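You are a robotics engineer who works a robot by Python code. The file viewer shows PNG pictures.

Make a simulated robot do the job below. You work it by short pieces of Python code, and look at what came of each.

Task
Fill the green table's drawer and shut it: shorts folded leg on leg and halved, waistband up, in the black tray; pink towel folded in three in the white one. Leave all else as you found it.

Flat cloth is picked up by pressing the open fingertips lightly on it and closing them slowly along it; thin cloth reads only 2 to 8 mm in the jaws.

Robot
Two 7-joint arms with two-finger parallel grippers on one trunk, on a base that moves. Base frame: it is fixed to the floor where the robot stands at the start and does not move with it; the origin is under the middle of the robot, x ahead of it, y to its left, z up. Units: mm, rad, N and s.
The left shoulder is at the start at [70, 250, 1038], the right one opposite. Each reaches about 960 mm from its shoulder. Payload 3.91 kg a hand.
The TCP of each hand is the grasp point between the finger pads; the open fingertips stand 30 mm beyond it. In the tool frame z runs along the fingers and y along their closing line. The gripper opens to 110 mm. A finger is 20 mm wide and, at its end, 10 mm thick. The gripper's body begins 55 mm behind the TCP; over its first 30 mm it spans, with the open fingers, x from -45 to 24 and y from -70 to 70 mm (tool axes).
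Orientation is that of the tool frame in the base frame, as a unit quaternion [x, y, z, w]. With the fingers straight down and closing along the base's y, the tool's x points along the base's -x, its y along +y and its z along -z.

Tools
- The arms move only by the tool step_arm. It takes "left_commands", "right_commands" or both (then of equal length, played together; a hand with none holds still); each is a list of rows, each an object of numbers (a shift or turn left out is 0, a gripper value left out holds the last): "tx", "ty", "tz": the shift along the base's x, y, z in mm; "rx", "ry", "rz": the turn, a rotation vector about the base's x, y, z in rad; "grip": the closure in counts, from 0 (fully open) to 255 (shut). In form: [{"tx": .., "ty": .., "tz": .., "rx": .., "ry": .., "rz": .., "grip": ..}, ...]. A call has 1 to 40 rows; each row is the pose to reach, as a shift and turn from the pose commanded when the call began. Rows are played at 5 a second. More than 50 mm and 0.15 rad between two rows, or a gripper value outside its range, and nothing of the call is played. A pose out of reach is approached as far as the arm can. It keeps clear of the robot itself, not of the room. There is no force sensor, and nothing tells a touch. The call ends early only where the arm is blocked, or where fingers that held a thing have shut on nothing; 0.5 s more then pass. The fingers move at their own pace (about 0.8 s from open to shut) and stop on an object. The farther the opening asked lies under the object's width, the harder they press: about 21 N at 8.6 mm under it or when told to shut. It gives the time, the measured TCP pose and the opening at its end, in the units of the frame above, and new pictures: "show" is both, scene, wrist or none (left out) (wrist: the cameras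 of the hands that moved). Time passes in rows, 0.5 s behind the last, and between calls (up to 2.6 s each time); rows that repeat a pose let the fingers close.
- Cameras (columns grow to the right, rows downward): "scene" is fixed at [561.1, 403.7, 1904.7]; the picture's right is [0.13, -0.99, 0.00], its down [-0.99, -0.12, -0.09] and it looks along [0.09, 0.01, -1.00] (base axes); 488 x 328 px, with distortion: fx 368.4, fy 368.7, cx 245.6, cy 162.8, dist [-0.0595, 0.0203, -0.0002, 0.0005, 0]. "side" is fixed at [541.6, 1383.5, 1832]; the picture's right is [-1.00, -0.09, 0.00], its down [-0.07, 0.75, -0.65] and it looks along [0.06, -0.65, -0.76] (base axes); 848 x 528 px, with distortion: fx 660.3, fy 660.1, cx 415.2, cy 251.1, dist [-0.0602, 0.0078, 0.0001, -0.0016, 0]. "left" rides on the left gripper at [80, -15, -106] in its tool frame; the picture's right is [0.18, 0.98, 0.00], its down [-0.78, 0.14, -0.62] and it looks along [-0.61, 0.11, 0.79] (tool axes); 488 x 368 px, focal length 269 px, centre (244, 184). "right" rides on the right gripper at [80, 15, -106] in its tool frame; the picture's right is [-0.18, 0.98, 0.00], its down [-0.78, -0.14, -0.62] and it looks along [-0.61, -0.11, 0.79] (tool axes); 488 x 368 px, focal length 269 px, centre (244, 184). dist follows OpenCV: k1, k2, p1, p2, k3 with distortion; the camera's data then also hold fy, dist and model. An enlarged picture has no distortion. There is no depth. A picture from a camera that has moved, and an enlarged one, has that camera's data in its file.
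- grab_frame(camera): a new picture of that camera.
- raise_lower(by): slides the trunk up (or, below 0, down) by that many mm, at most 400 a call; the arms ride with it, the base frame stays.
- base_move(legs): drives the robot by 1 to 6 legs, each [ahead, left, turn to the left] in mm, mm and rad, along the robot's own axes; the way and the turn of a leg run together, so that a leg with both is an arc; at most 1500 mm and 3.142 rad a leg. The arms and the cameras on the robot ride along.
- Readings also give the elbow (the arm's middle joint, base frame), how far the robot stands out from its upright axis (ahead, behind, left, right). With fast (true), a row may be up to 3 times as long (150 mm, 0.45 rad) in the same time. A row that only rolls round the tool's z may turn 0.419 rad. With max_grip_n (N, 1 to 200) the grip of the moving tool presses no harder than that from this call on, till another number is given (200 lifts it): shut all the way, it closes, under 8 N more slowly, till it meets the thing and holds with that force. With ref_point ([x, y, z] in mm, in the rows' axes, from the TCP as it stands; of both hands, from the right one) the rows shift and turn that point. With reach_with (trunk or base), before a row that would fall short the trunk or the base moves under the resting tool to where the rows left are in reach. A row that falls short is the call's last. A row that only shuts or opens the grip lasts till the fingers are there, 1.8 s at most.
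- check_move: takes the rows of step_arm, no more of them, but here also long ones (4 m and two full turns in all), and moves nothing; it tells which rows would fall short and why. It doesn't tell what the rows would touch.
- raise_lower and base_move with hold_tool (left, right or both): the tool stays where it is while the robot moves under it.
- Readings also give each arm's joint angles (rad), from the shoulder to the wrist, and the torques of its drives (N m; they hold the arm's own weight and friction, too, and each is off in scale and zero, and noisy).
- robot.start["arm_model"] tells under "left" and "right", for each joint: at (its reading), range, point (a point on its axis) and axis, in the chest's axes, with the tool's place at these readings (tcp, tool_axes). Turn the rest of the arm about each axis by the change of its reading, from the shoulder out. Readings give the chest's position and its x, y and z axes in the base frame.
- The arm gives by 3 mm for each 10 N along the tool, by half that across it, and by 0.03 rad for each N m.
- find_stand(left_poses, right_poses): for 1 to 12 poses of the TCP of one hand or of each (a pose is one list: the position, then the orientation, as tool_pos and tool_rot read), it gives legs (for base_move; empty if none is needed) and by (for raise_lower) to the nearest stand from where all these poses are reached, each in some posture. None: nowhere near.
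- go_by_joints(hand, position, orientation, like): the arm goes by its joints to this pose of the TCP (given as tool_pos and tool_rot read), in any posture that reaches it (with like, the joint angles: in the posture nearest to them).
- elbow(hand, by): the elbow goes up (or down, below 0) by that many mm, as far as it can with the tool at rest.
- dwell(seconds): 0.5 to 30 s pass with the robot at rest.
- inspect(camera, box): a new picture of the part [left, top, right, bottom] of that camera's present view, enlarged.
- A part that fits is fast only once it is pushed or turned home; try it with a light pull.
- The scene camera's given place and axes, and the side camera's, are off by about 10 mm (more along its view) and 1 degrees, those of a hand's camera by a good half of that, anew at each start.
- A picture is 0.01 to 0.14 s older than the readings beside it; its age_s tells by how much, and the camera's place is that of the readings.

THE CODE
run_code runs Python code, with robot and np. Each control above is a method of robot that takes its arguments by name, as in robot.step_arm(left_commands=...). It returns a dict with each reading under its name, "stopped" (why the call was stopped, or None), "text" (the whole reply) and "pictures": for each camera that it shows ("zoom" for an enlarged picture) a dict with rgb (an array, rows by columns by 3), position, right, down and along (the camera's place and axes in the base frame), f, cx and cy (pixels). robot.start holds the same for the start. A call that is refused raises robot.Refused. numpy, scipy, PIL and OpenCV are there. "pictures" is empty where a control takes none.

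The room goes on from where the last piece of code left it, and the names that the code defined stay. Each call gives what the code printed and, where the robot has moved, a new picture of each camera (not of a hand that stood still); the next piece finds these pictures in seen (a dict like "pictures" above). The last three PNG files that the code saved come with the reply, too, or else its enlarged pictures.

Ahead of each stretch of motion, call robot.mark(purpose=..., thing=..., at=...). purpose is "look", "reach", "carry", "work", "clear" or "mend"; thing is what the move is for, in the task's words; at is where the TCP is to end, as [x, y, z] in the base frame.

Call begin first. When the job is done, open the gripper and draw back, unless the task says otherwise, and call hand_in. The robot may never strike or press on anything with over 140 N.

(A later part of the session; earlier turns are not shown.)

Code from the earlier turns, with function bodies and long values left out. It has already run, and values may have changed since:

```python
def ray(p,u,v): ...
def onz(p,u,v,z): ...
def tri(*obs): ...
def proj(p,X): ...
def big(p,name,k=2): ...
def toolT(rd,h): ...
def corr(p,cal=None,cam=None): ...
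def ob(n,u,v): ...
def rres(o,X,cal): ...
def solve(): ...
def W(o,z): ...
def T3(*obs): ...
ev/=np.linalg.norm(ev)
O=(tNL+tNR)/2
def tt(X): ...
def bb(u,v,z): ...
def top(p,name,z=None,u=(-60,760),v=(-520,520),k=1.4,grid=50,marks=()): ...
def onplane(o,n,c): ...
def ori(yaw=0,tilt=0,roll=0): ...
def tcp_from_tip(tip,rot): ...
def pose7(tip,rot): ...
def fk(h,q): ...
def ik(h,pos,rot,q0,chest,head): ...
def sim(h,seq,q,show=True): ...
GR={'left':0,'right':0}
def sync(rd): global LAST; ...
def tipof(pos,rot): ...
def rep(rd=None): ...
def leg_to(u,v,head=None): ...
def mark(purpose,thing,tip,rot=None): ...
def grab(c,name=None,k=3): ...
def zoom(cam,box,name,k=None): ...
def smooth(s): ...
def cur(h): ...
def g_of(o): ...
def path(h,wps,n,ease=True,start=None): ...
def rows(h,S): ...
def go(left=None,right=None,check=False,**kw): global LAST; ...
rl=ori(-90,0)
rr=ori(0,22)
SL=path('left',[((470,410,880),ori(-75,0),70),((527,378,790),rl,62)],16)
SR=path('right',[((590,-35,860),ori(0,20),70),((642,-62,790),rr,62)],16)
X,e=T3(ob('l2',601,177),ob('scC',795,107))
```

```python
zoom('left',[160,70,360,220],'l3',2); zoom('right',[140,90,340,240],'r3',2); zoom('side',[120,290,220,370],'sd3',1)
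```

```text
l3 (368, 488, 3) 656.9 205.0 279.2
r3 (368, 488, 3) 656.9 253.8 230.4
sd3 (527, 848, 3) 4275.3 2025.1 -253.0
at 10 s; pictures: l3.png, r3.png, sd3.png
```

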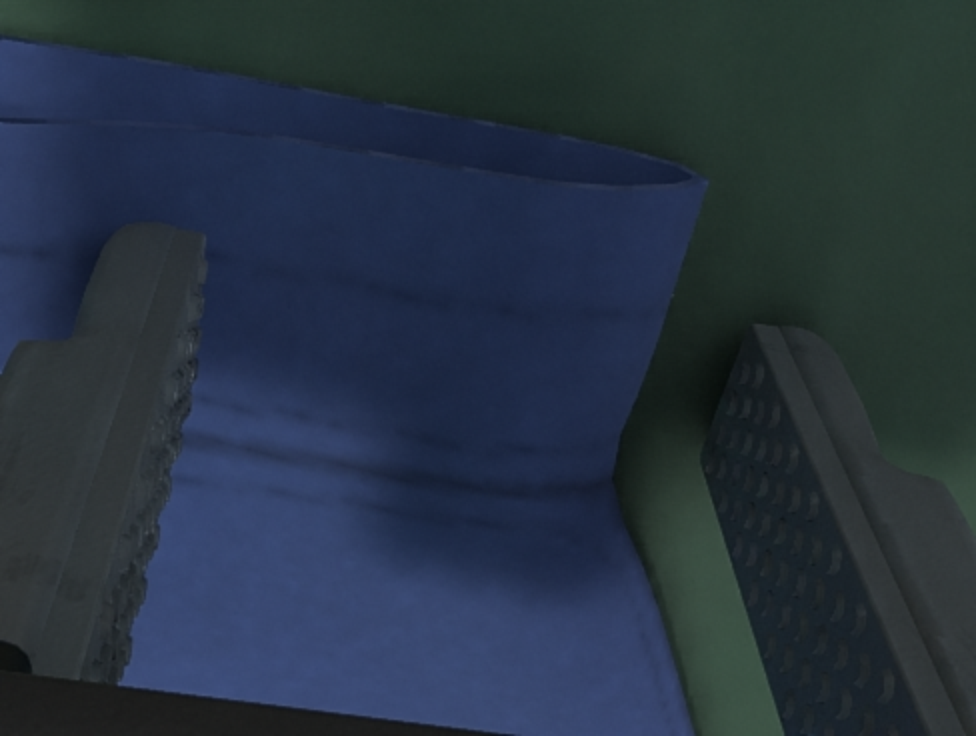

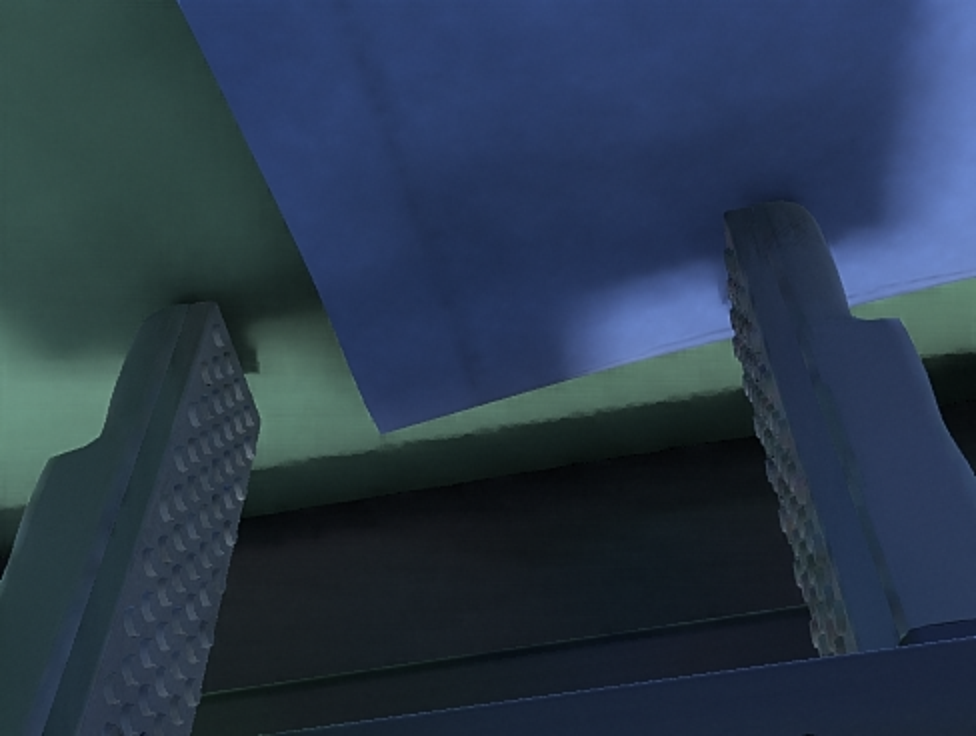

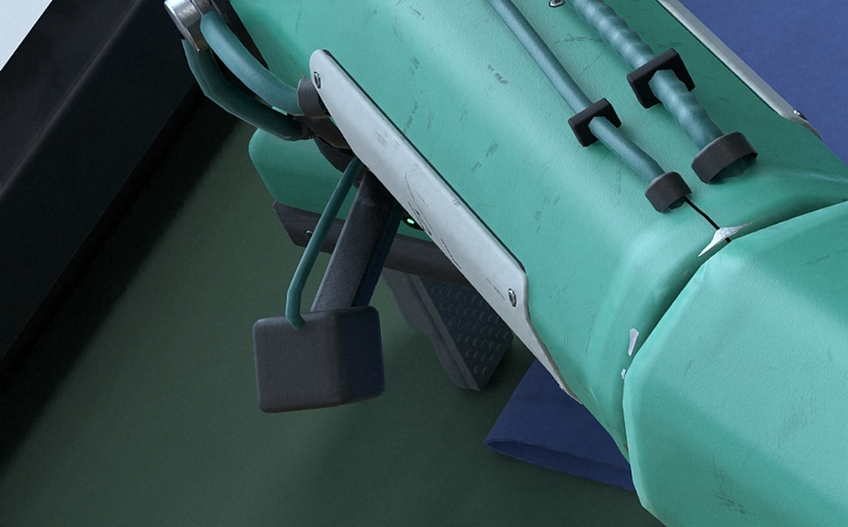

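```python
def pinch(h,direc,o0,n=9,z=None,oend=5):
    """close while the inner finger stays; direc: unit vector (u,v) from the centre to the inner finger"""
    t0,r0=cur(h); d=np.array([direc[0],direc[1],0.]); S=[]
    if z is not None: t0=np.array([t0[0],t0[1],z])
    S.append((t0+d*(o0-oend)/2/n*.8,r0,GR[h]))
    for i in range(1,n+1):
        o=o0+(oend-o0)*i/n
        sh=min((o0-oend)/2,(o0-oend)/2*(i+.8)/n)
        S.append((t0+d*sh,r0,g_of(o) if i<n else 255))
    S.append(S[-1]); return S
r=go(pinch('left',(-1,0),62,z=761.5),pinch('right',(0,1),62,z=758))
zoom('left',[160,70,360,220],'l3',2); zoom('right',[140,90,340,240],'r3',2)
```

```text
t 12.4 stopped None base [-222.5  144.7] 0.003 chest z 1036.9
  left tip [501.2 378.9 767. ] err [-0.3 -1.1  5.5] rot 0.008 open 6.3 q [1.751, 0.508, -2.035, 1.236, 1.847, -1.267, -0.932] tau [27.94, 0.94, 7.0, -2.53, 0.08, -0.42, 0.02]
  right tip [647.2 -32.4 762.2] err [-0.8  0.1  4.2] rot 0.008 open 8.2 q [1.517, 0.318, -1.677, 0.867, -1.761, 1.114, -2.517] tau [24.39, 0.41, 5.09, -1.13, -0.05, 0.28, -0.11]
l3 (368, 488, 3) 656.9 205.0 279.2
r3 (368, 488, 3) 656.9 253.8 230.4
at 12 s; pictures: scene, right, left, side, l3.png, r3.png
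```

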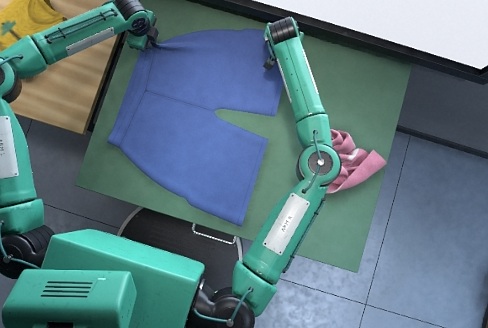

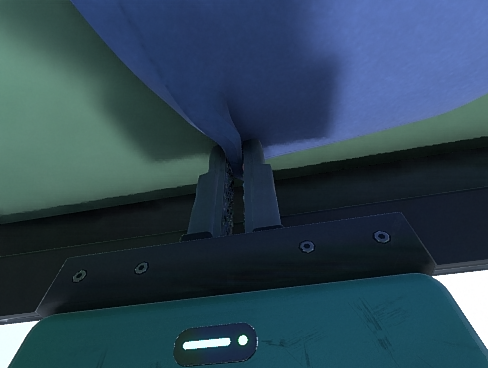

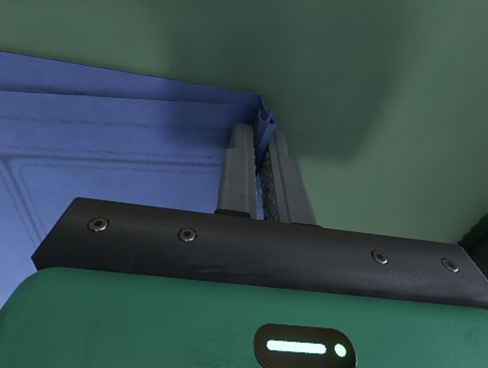

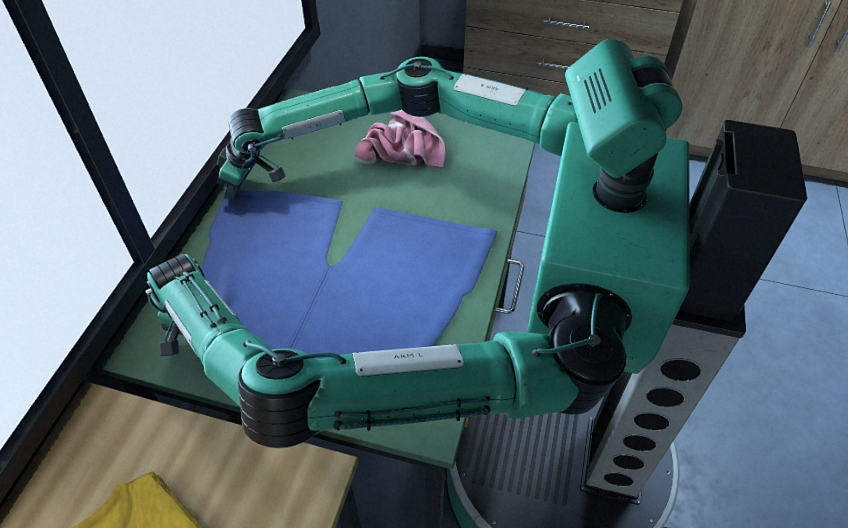

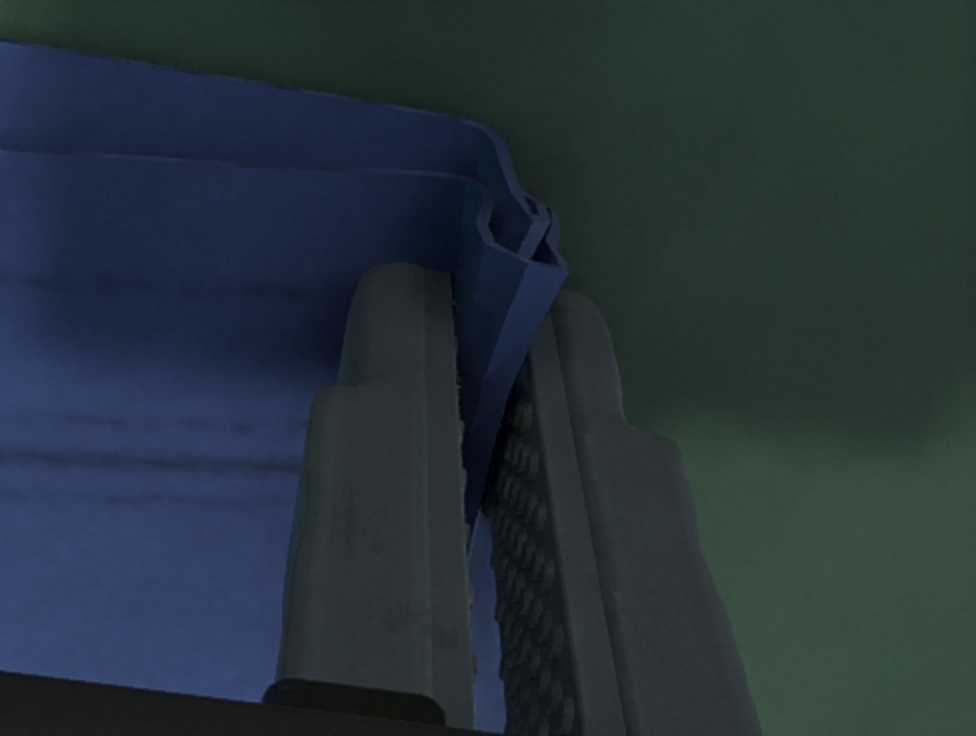

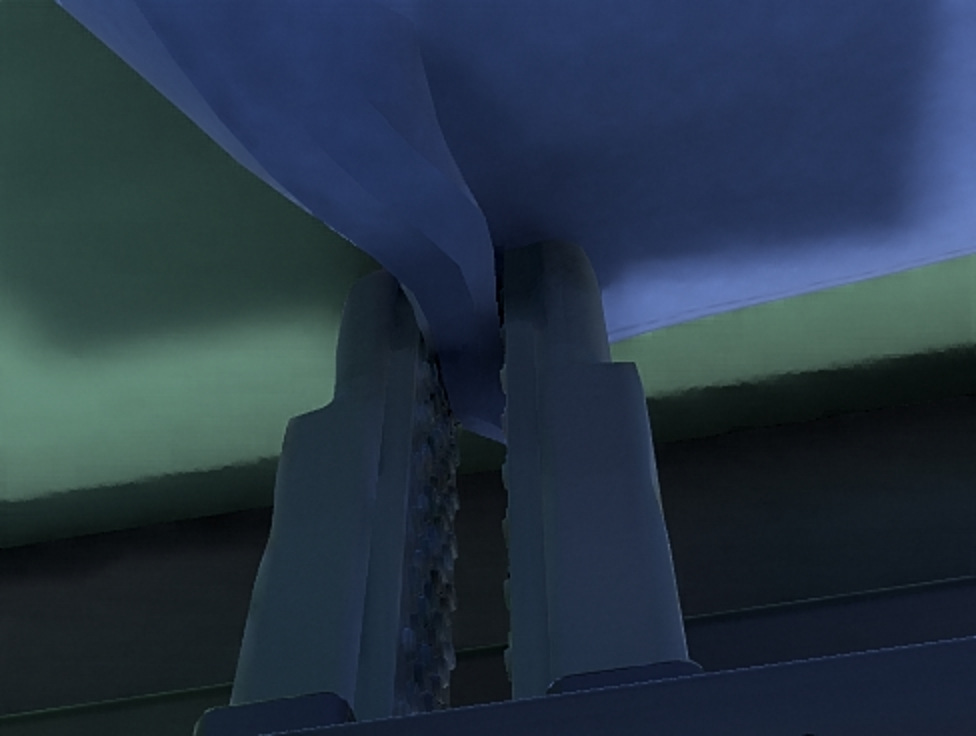

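```python
def arcL(a): s=a/180; a=np.radians(a); return (np.array([350+151*np.cos(a),380,767+138*np.sin(a)]),ori(-90,32*s),255)
def arcR(a): s=a/180; a=np.radians(a); return (np.array([350+297*np.cos(a),-32.5,763+272*np.sin(a)]),ori(0,22+26*s),255)
n=16; x=np.arange(1,n+1)/n; A=90*(.4*x+.6*smooth(x))
SL=[arcL(a) for a in A]; SR=[arcR(a) for a in A]
mark('work','shorts, fold leg on leg',(58,-32,775),ori(0,48))
c=go(SL,SR,check=True)
if 'every row' in c['text']: r=go(SL,SR)
```

```text
left n 16 max step 19.0 0.023
right n 16 max step 36.6 0.018
every row is in reach
t 16.0 stopped None base [-222.5  144.7] 0.003 chest z 1037.9
  left tip [348.7 380.  905.9] err [-1.3  0.   0.9] rot 0.005 open 5.5 q [2.138, 0.85, -2.049, 2.014, 1.635, -1.258, -0.471] tau [24.14, -6.46, 13.43, -4.79, -0.05, -0.18, -0.02]
  right tip [ 348.8  -32.5 1036.2] err [-1.2  0.   1.2] rot 0.008 open 4.4 q [2.021, 0.822, -1.566, 2.112, -1.731, 1.531, -1.836] tau [16.68, -4.28, 8.03, -4.58, -0.52, 0.26, -0.12]
at 16 s; pictures: scene, right, left, side
```

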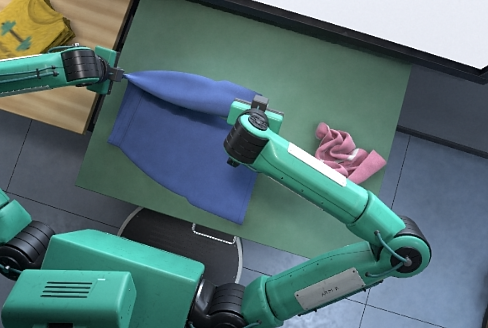

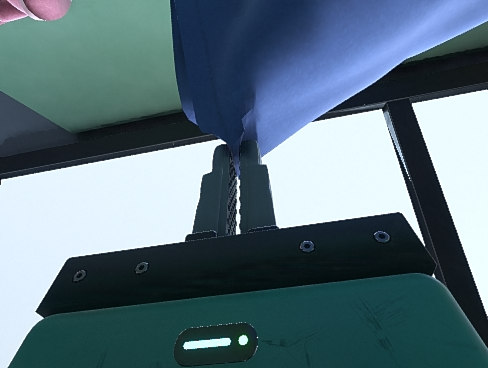

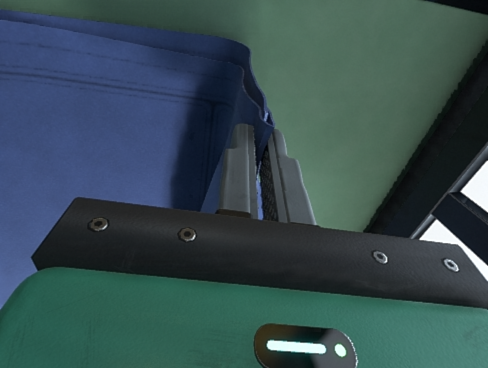

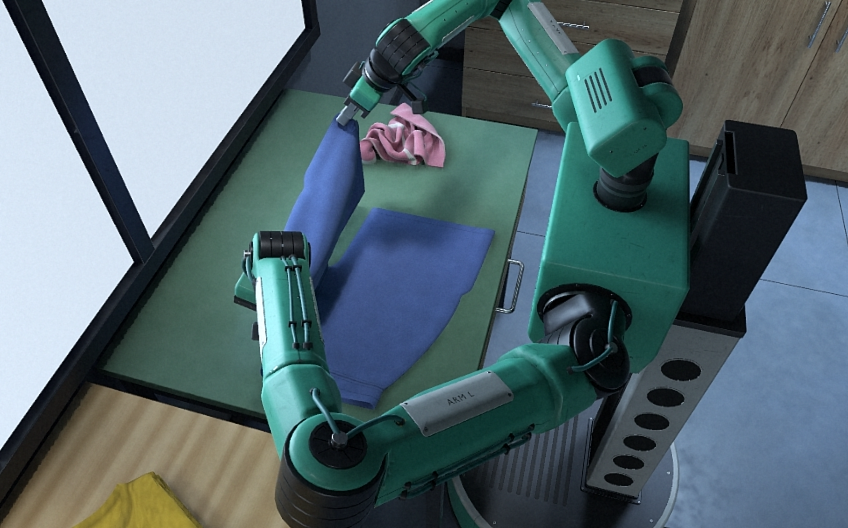

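```python
r=robot.base_move(legs=[[-245,15,0]],hold_tool='both'); LAST=r; rep(r); sync(r)
n=18; x=np.arange(1,n+1)/n; A=90+78*(.4*x+.6*smooth(x))
SL=[arcL(a) for a in A]; SR=[arcR(a) for a in A]
c=go(SL+[arcL(178)],SR+[arcR(174),arcR(178)],check=True)
top(grab('scene'),'top',u=(-60,500),v=(-200,480),k=1.6)
```

```text
t 23.9 stopped None base [-460.1  156.9] 0.011 chest z 1038.1
  left tip [350.9 381.7 905. ] err [ 0.9  1.7 -0. ] rot 0.005 open 5.5 q [1.874, 0.426, -1.957, 1.051, 1.787, -1.248, -0.991] tau [38.16, -0.71, 11.81, -4.36, -0.04, 0.07, 0.07]
  right tip [ 351.6  -30.1 1035.2] err [1.6 2.4 0.2] rot 0.005 open 4.4 q [1.876, 0.527, -1.602, 1.288, -1.787, 1.319, -2.337] tau [25.88, -1.02, 8.5, -1.9, -0.55, -0.1, 0.0]
left n 20 max step 24.7 0.031
right n 20 max step 28.9 0.015
every row is in reach
at 24 s; pictures: scene, right, side, top.png
```

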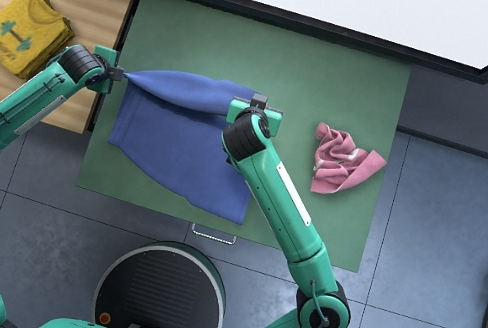

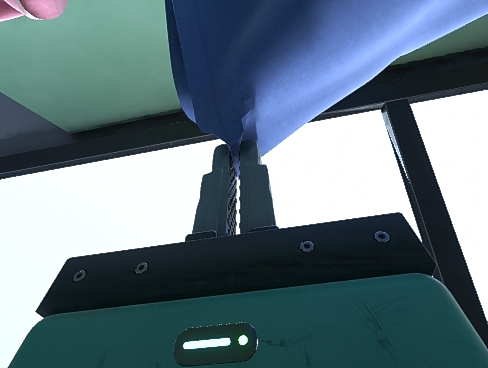

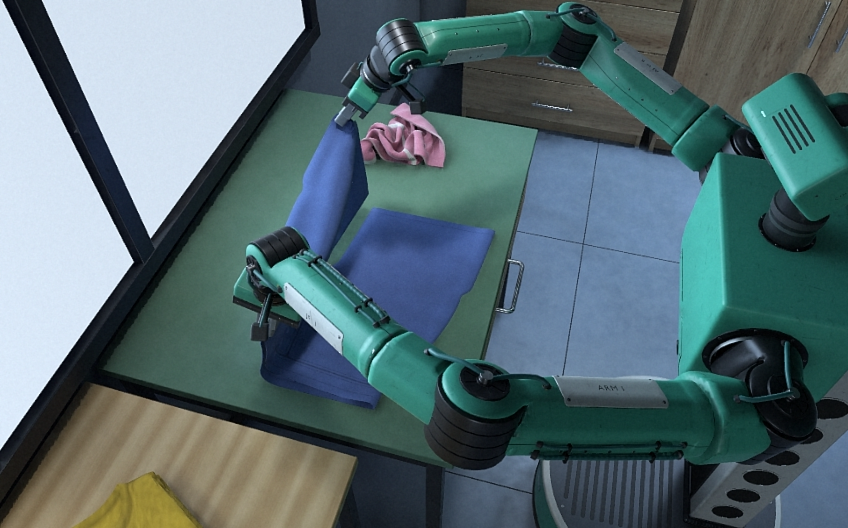

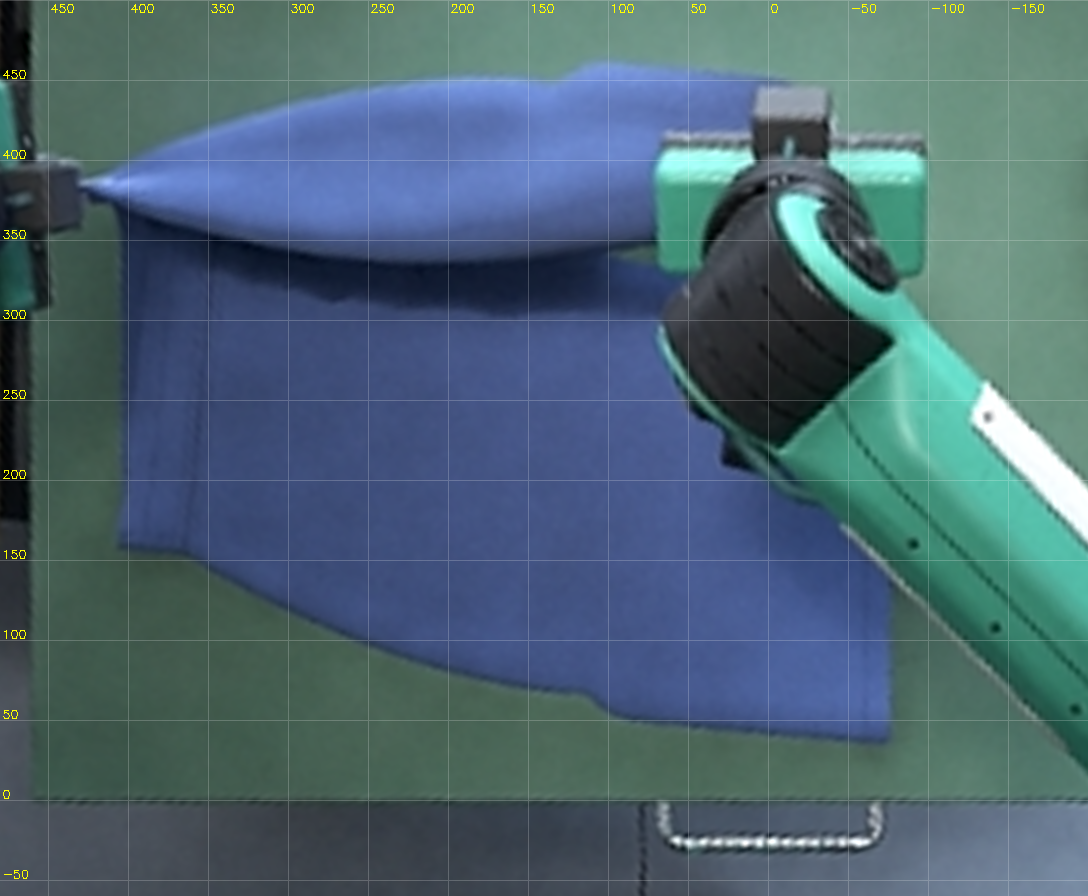

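```python
r=go(SL,SR)
top(grab('scene'),'top',u=(-60,500),v=(-200,480),k=1.6); zoom('side',[260,170,560,430],'sd4')
```

```text
t 28.7 stopped None base [-460.   156.9] 0.011 chest z 1038.3
  left tip [201.  379.9 796.2] err [-1.3 -0.1  0.5] rot 0.003 open 5.5 q [1.909, 0.73, -2.149, 1.878, 1.168, -0.958, -0.26] tau [28.54, -2.08, 13.54, -2.8, -0.38, -0.17, 0.07]
  right tip [ 59.  -32.3 820.3] err [-0.5  0.2  0.7] rot 0.006 open 4.2 q [1.613, 0.915, -1.854, 2.443, -2.562, 1.433, -1.457] tau [15.7, -0.5, 6.8, 0.76, -0.51, 0.53, -0.12]
sd4 (527, 848, 3) 1328.0 434.0 163.9
at 29 s; pictures: scene, right, left, side, top.png, sd4.png
```

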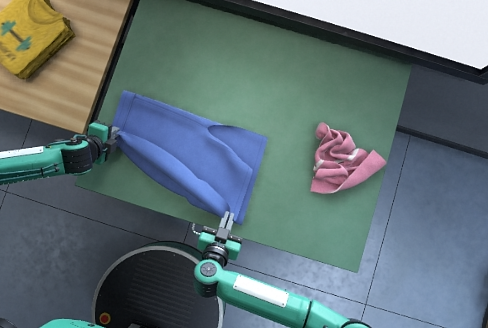

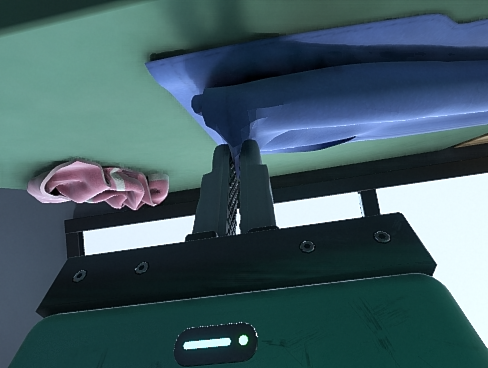

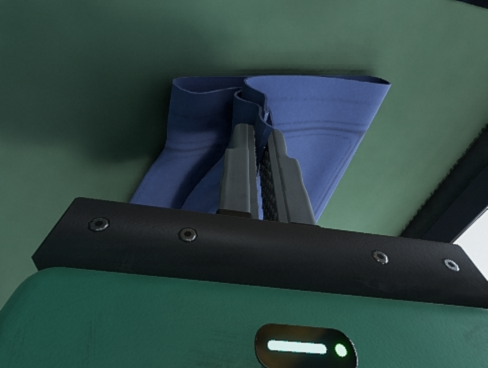

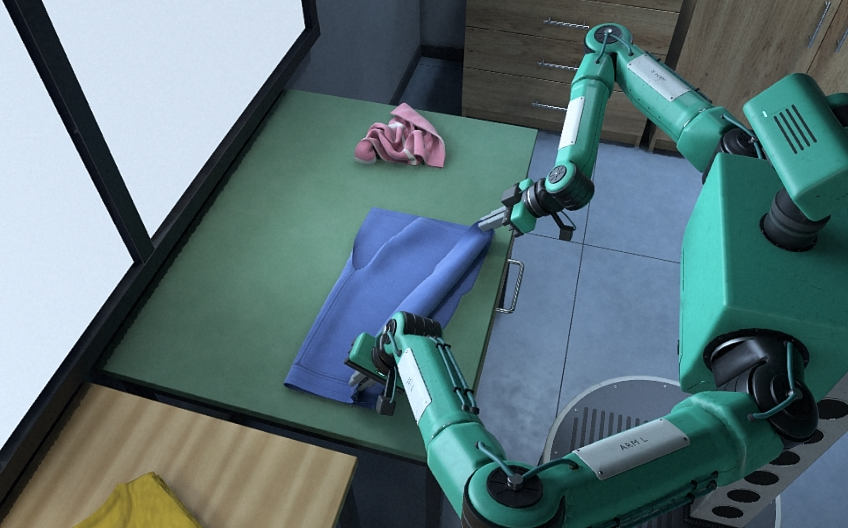

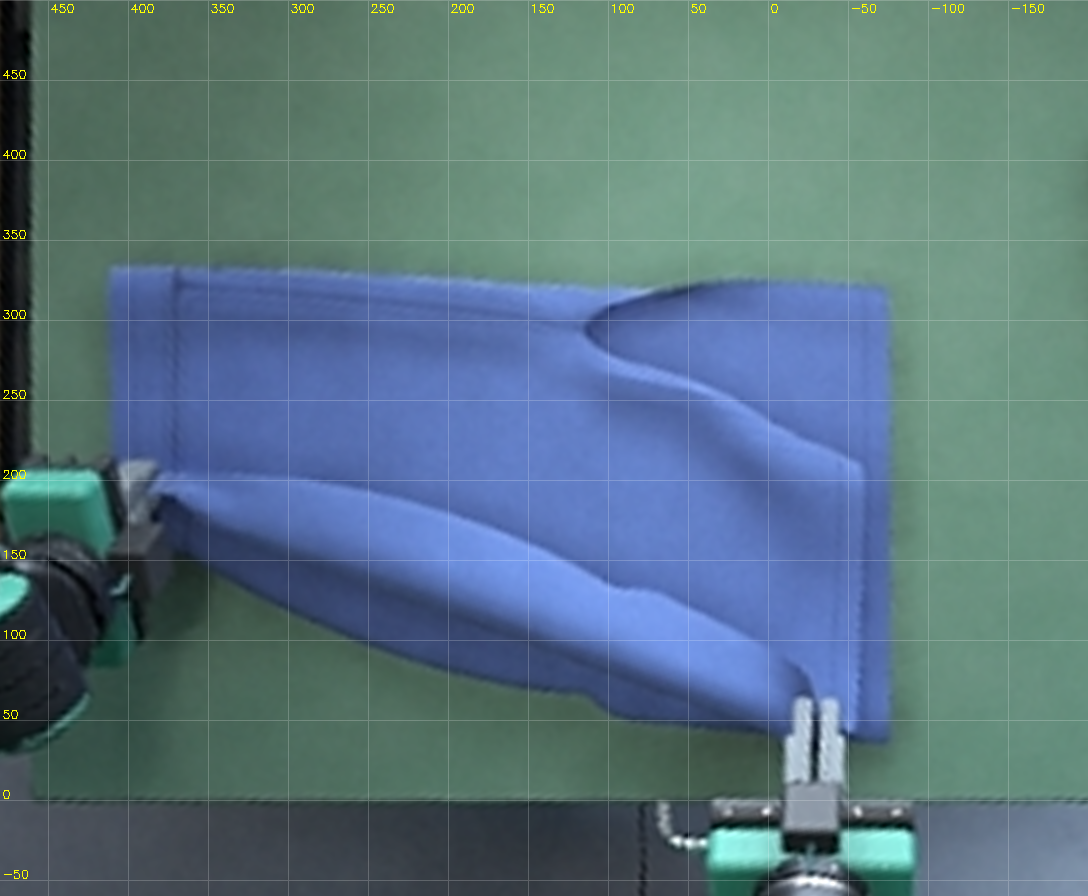

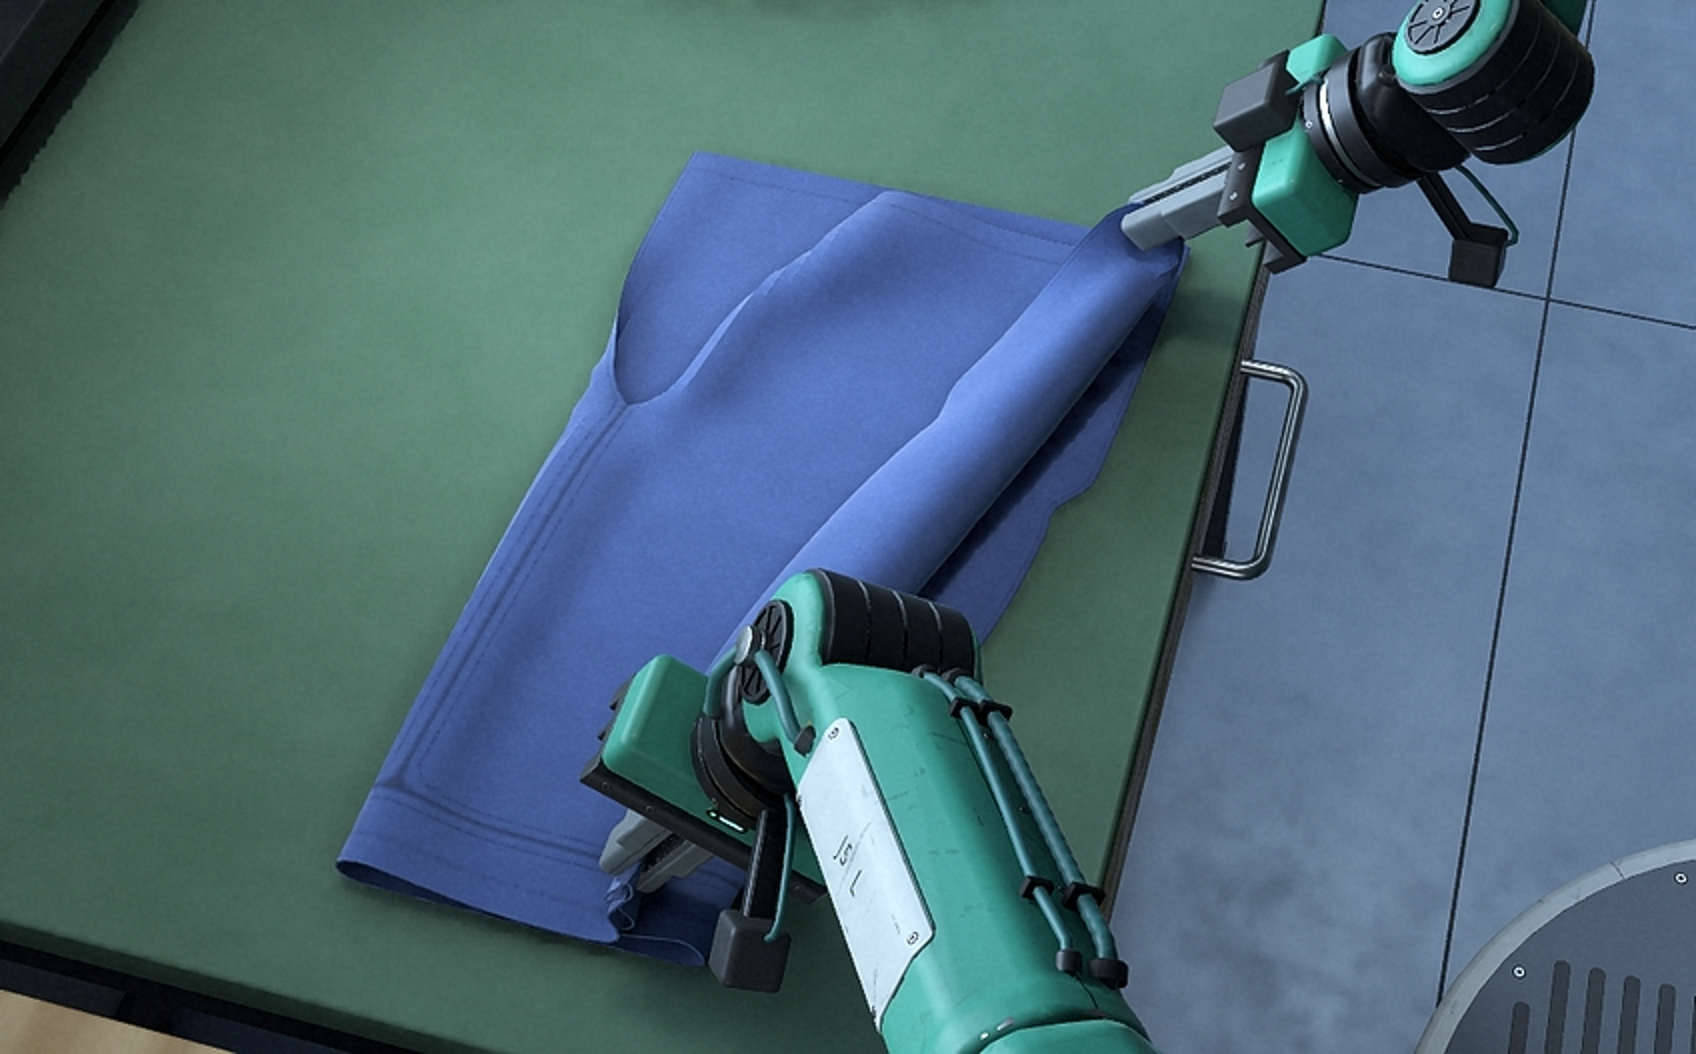

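```python
mark('mend','shorts, lift the top leg back over the seam',(355,-32,1048),ori(0,40))
SL=path('left',[((270,380,860),ori(-90,26)),((355,380,912),ori(-90,22))],14)
SR=path('right',[((200,-33,950),ori(0,44)),((358,-33,1050),ori(0,42))],14)
c=go(SL,SR,check=True)
if 'every row' in c['text']: r=go(SL,SR)
top(grab('scene'),'top',u=(-60,500),v=(-200,480),k=1.6); zoom('side',[230,100,560,430],'sd4')
```

```text
left n 14 max step 17.3 0.012
right n 14 max step 33.6 0.007
every row is in reach
t 32.4 stopped None base [-460.   156.9] 0.011 chest z 1038.4
  left tip [354.6 379.8 912.2] err [-0.4 -0.2  0.2] rot 0.002 open 5.5 q [1.899, 0.461, -1.972, 1.147, 1.705, -1.157, -0.911] tau [36.6, -2.39, 12.94, -4.61, -0.09, 0.03, 0.05]
  right tip [ 358.2  -32.7 1050.4] err [0.2 0.3 0.4] rot 0.01 open 4.2 q [1.883, 0.564, -1.609, 1.358, -1.885, 1.239, -2.279] tau [24.65, -2.09, 8.45, -2.18, -0.66, -0.26, -0.02]
sd4 (527, 848, 3) 1045.6 455.9 241.0
at 33 s; pictures: scene, right, left, side, top.png, sd4.png
```

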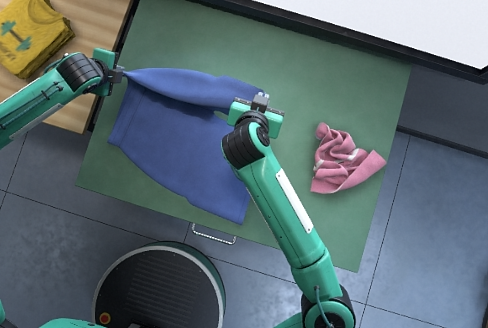

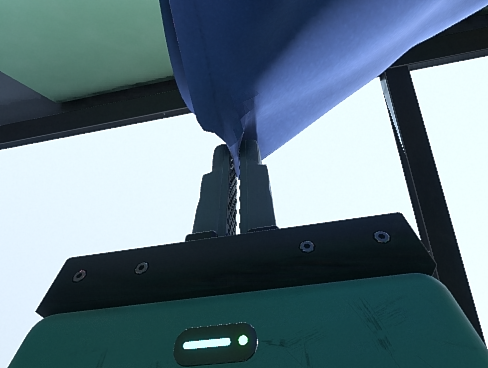

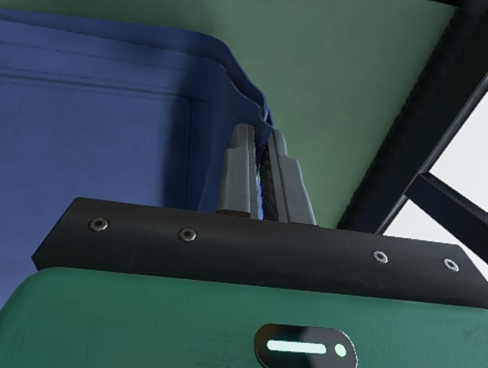

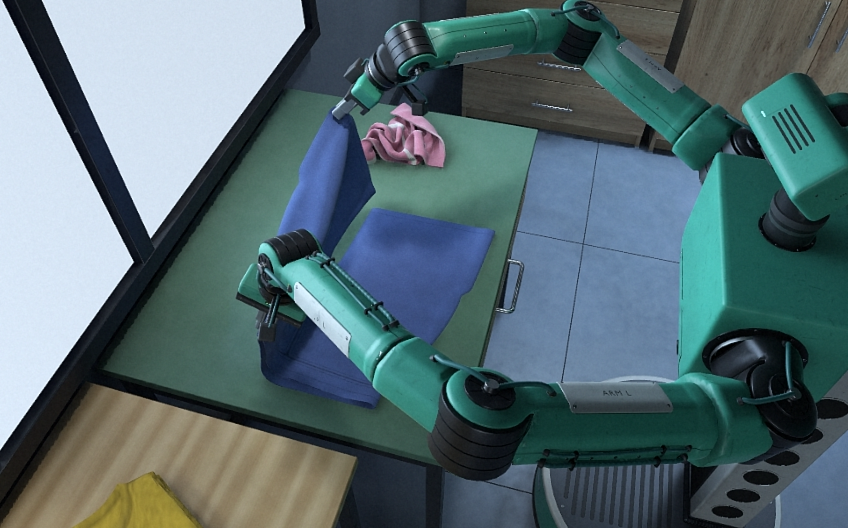

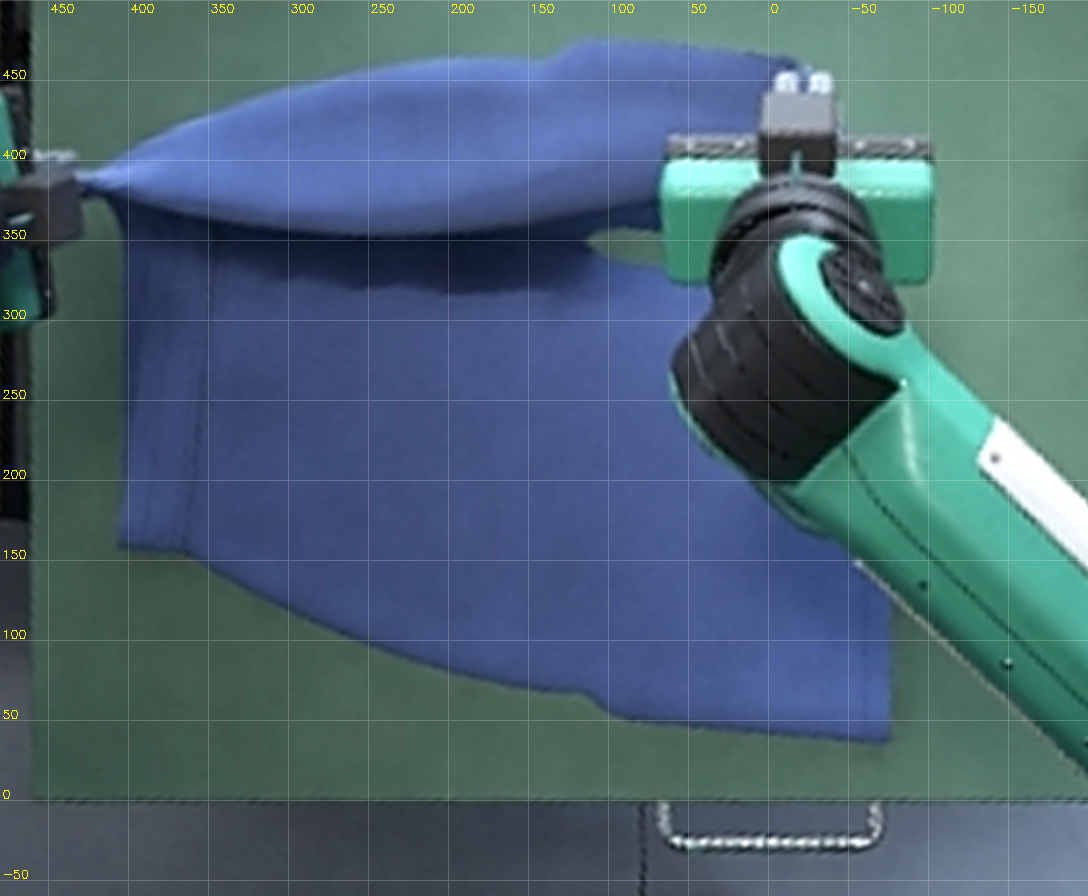

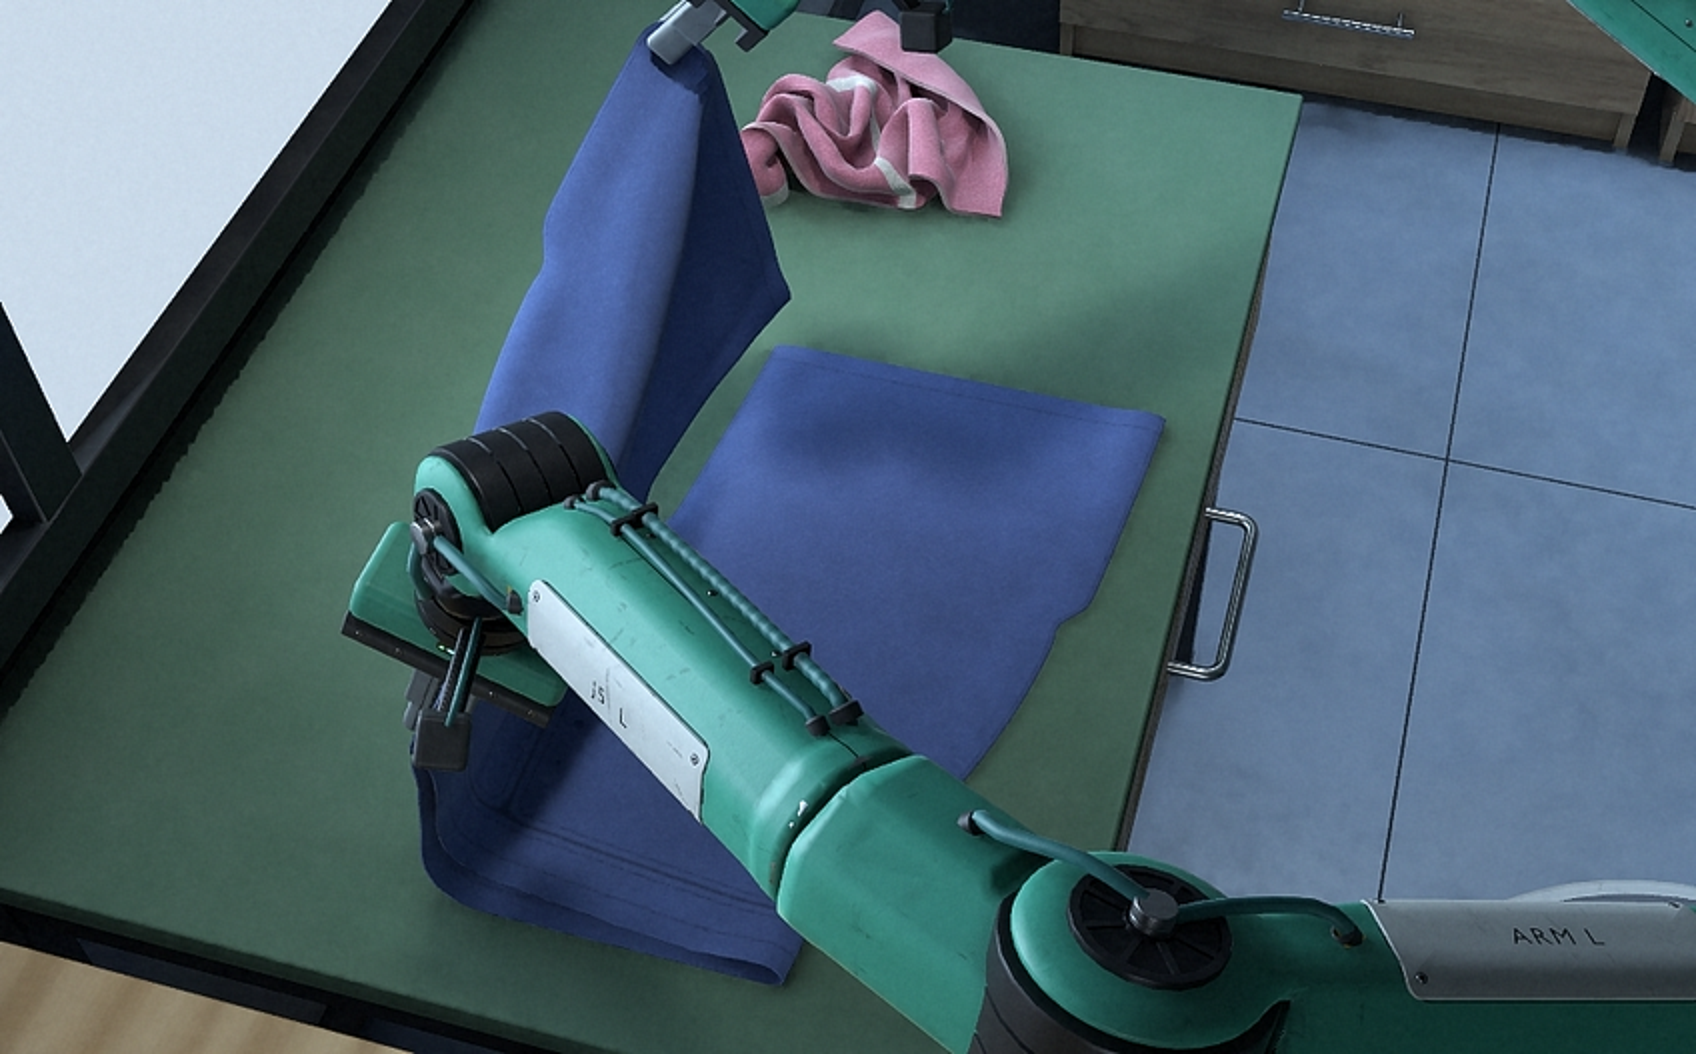

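```python
for v in (-60,-70,-80,-90):
    print(v,tt(onplane(ob('sd4',790,297),ev,O@ev+v)))
grab('right','r4',2); zoom('scene',[190,70,300,170],'sc4',2)
```

```text
-60 [300.5 -60.  827.2]
-70 [304.3 -70.  816.8]
-80 [308.2 -80.  806.5]
-90 [312.  -90.  796.2]
sc4 (327, 488, 3) 1201.8 246.0 303.9
at 34 s; pictures: r4.png, sc4.png
```

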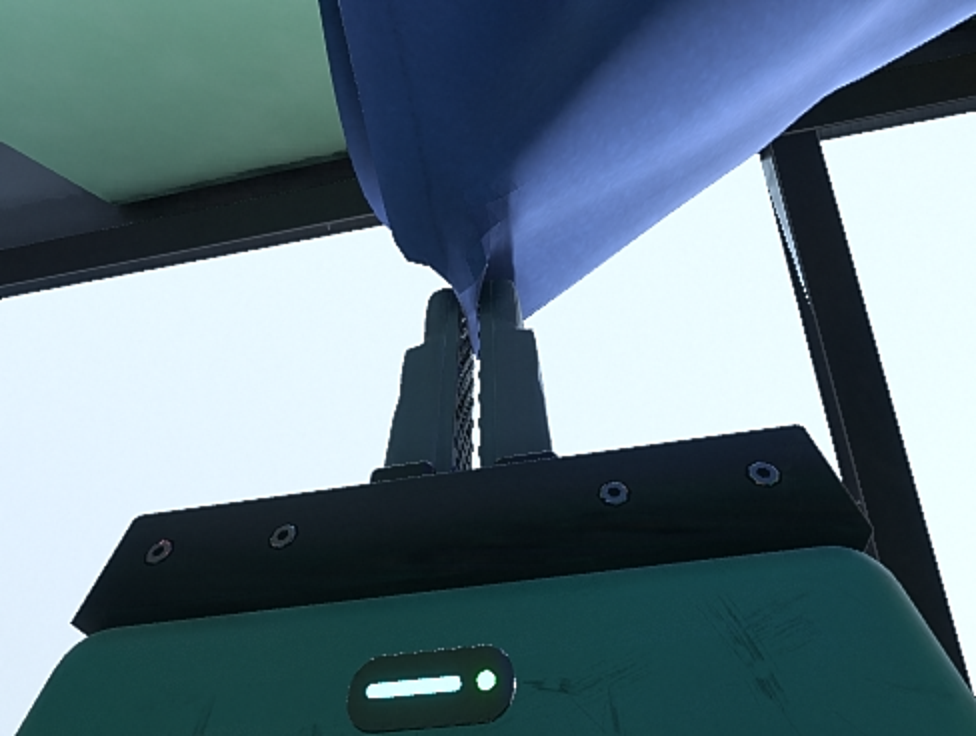

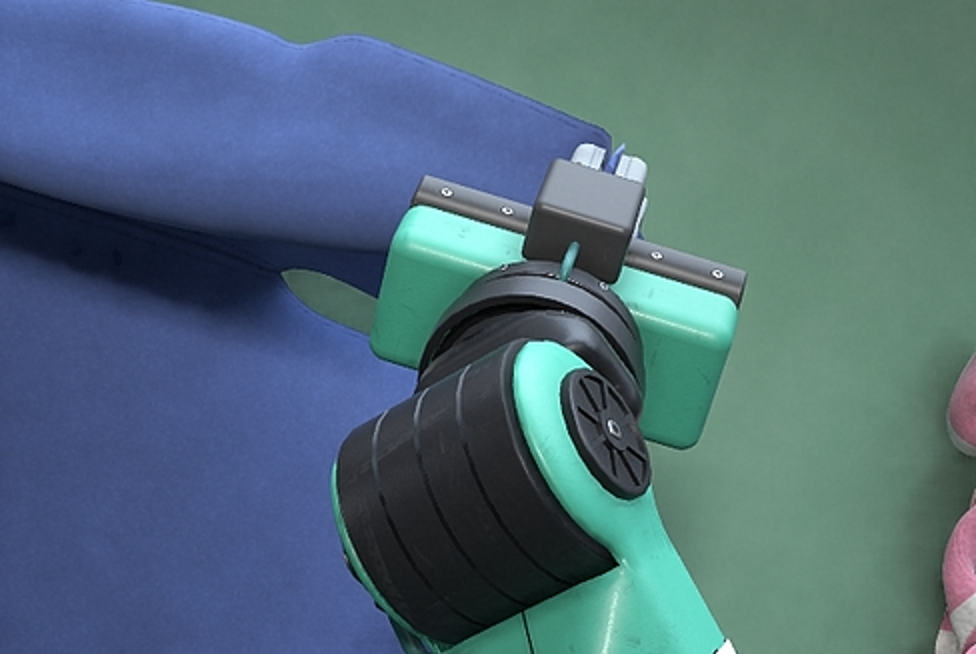

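```python
mark('work','shorts, fold leg on leg',(58,-32,778),ori(0,48))
SL=path('left',[((350,380,897),ori(-90,24)),((322,380,879),ori(-90,28)),((285,380,850),ori(-90,33)),((245,380,815),ori(-90,38))],16)
SR=path('right',[((366,-33,1000),ori(0,44)),((320,-33,974),ori(0,46)),((250,-33,930),ori(0,48)),((170,-33,864),ori(0,50))],16)
c=go(SL,SR,check=True)
if 'every row' in c['text']: r=go(SL,SR)
top(grab('scene'),'top',u=(-60,500),v=(-200,480),k=1.6); zoom('side',[260,150,560,430],'sd4')
```

```text
left n 16 max step 12.3 0.022
right n 16 max step 25.9 0.014
every row is in reach
t 37.4 stopped None base [-460.   156.9] 0.011 chest z 1038.3
  left tip [244.1 379.8 814.7] err [-0.9 -0.2 -0.3] rot 0.003 open 5.5 q [1.902, 0.707, -2.145, 1.82, 1.023, -0.909, -0.197] tau [29.47, -1.4, 13.55, -3.14, -0.2, -0.21, 0.01]
  right tip [169.9 -33.  864.6] err [-0.1  0.   0.6] rot 0.006 open 4.2 q [1.663, 0.867, -1.766, 2.171, -2.473, 1.278, -1.635] tau [18.42, -0.53, 8.52, -0.4, -0.63, 0.15, -0.14]
sd4 (527, 848, 3) 1233.1 433.3 189.8
at 38 s; pictures: scene, right, left, side, top.png, sd4.png
```

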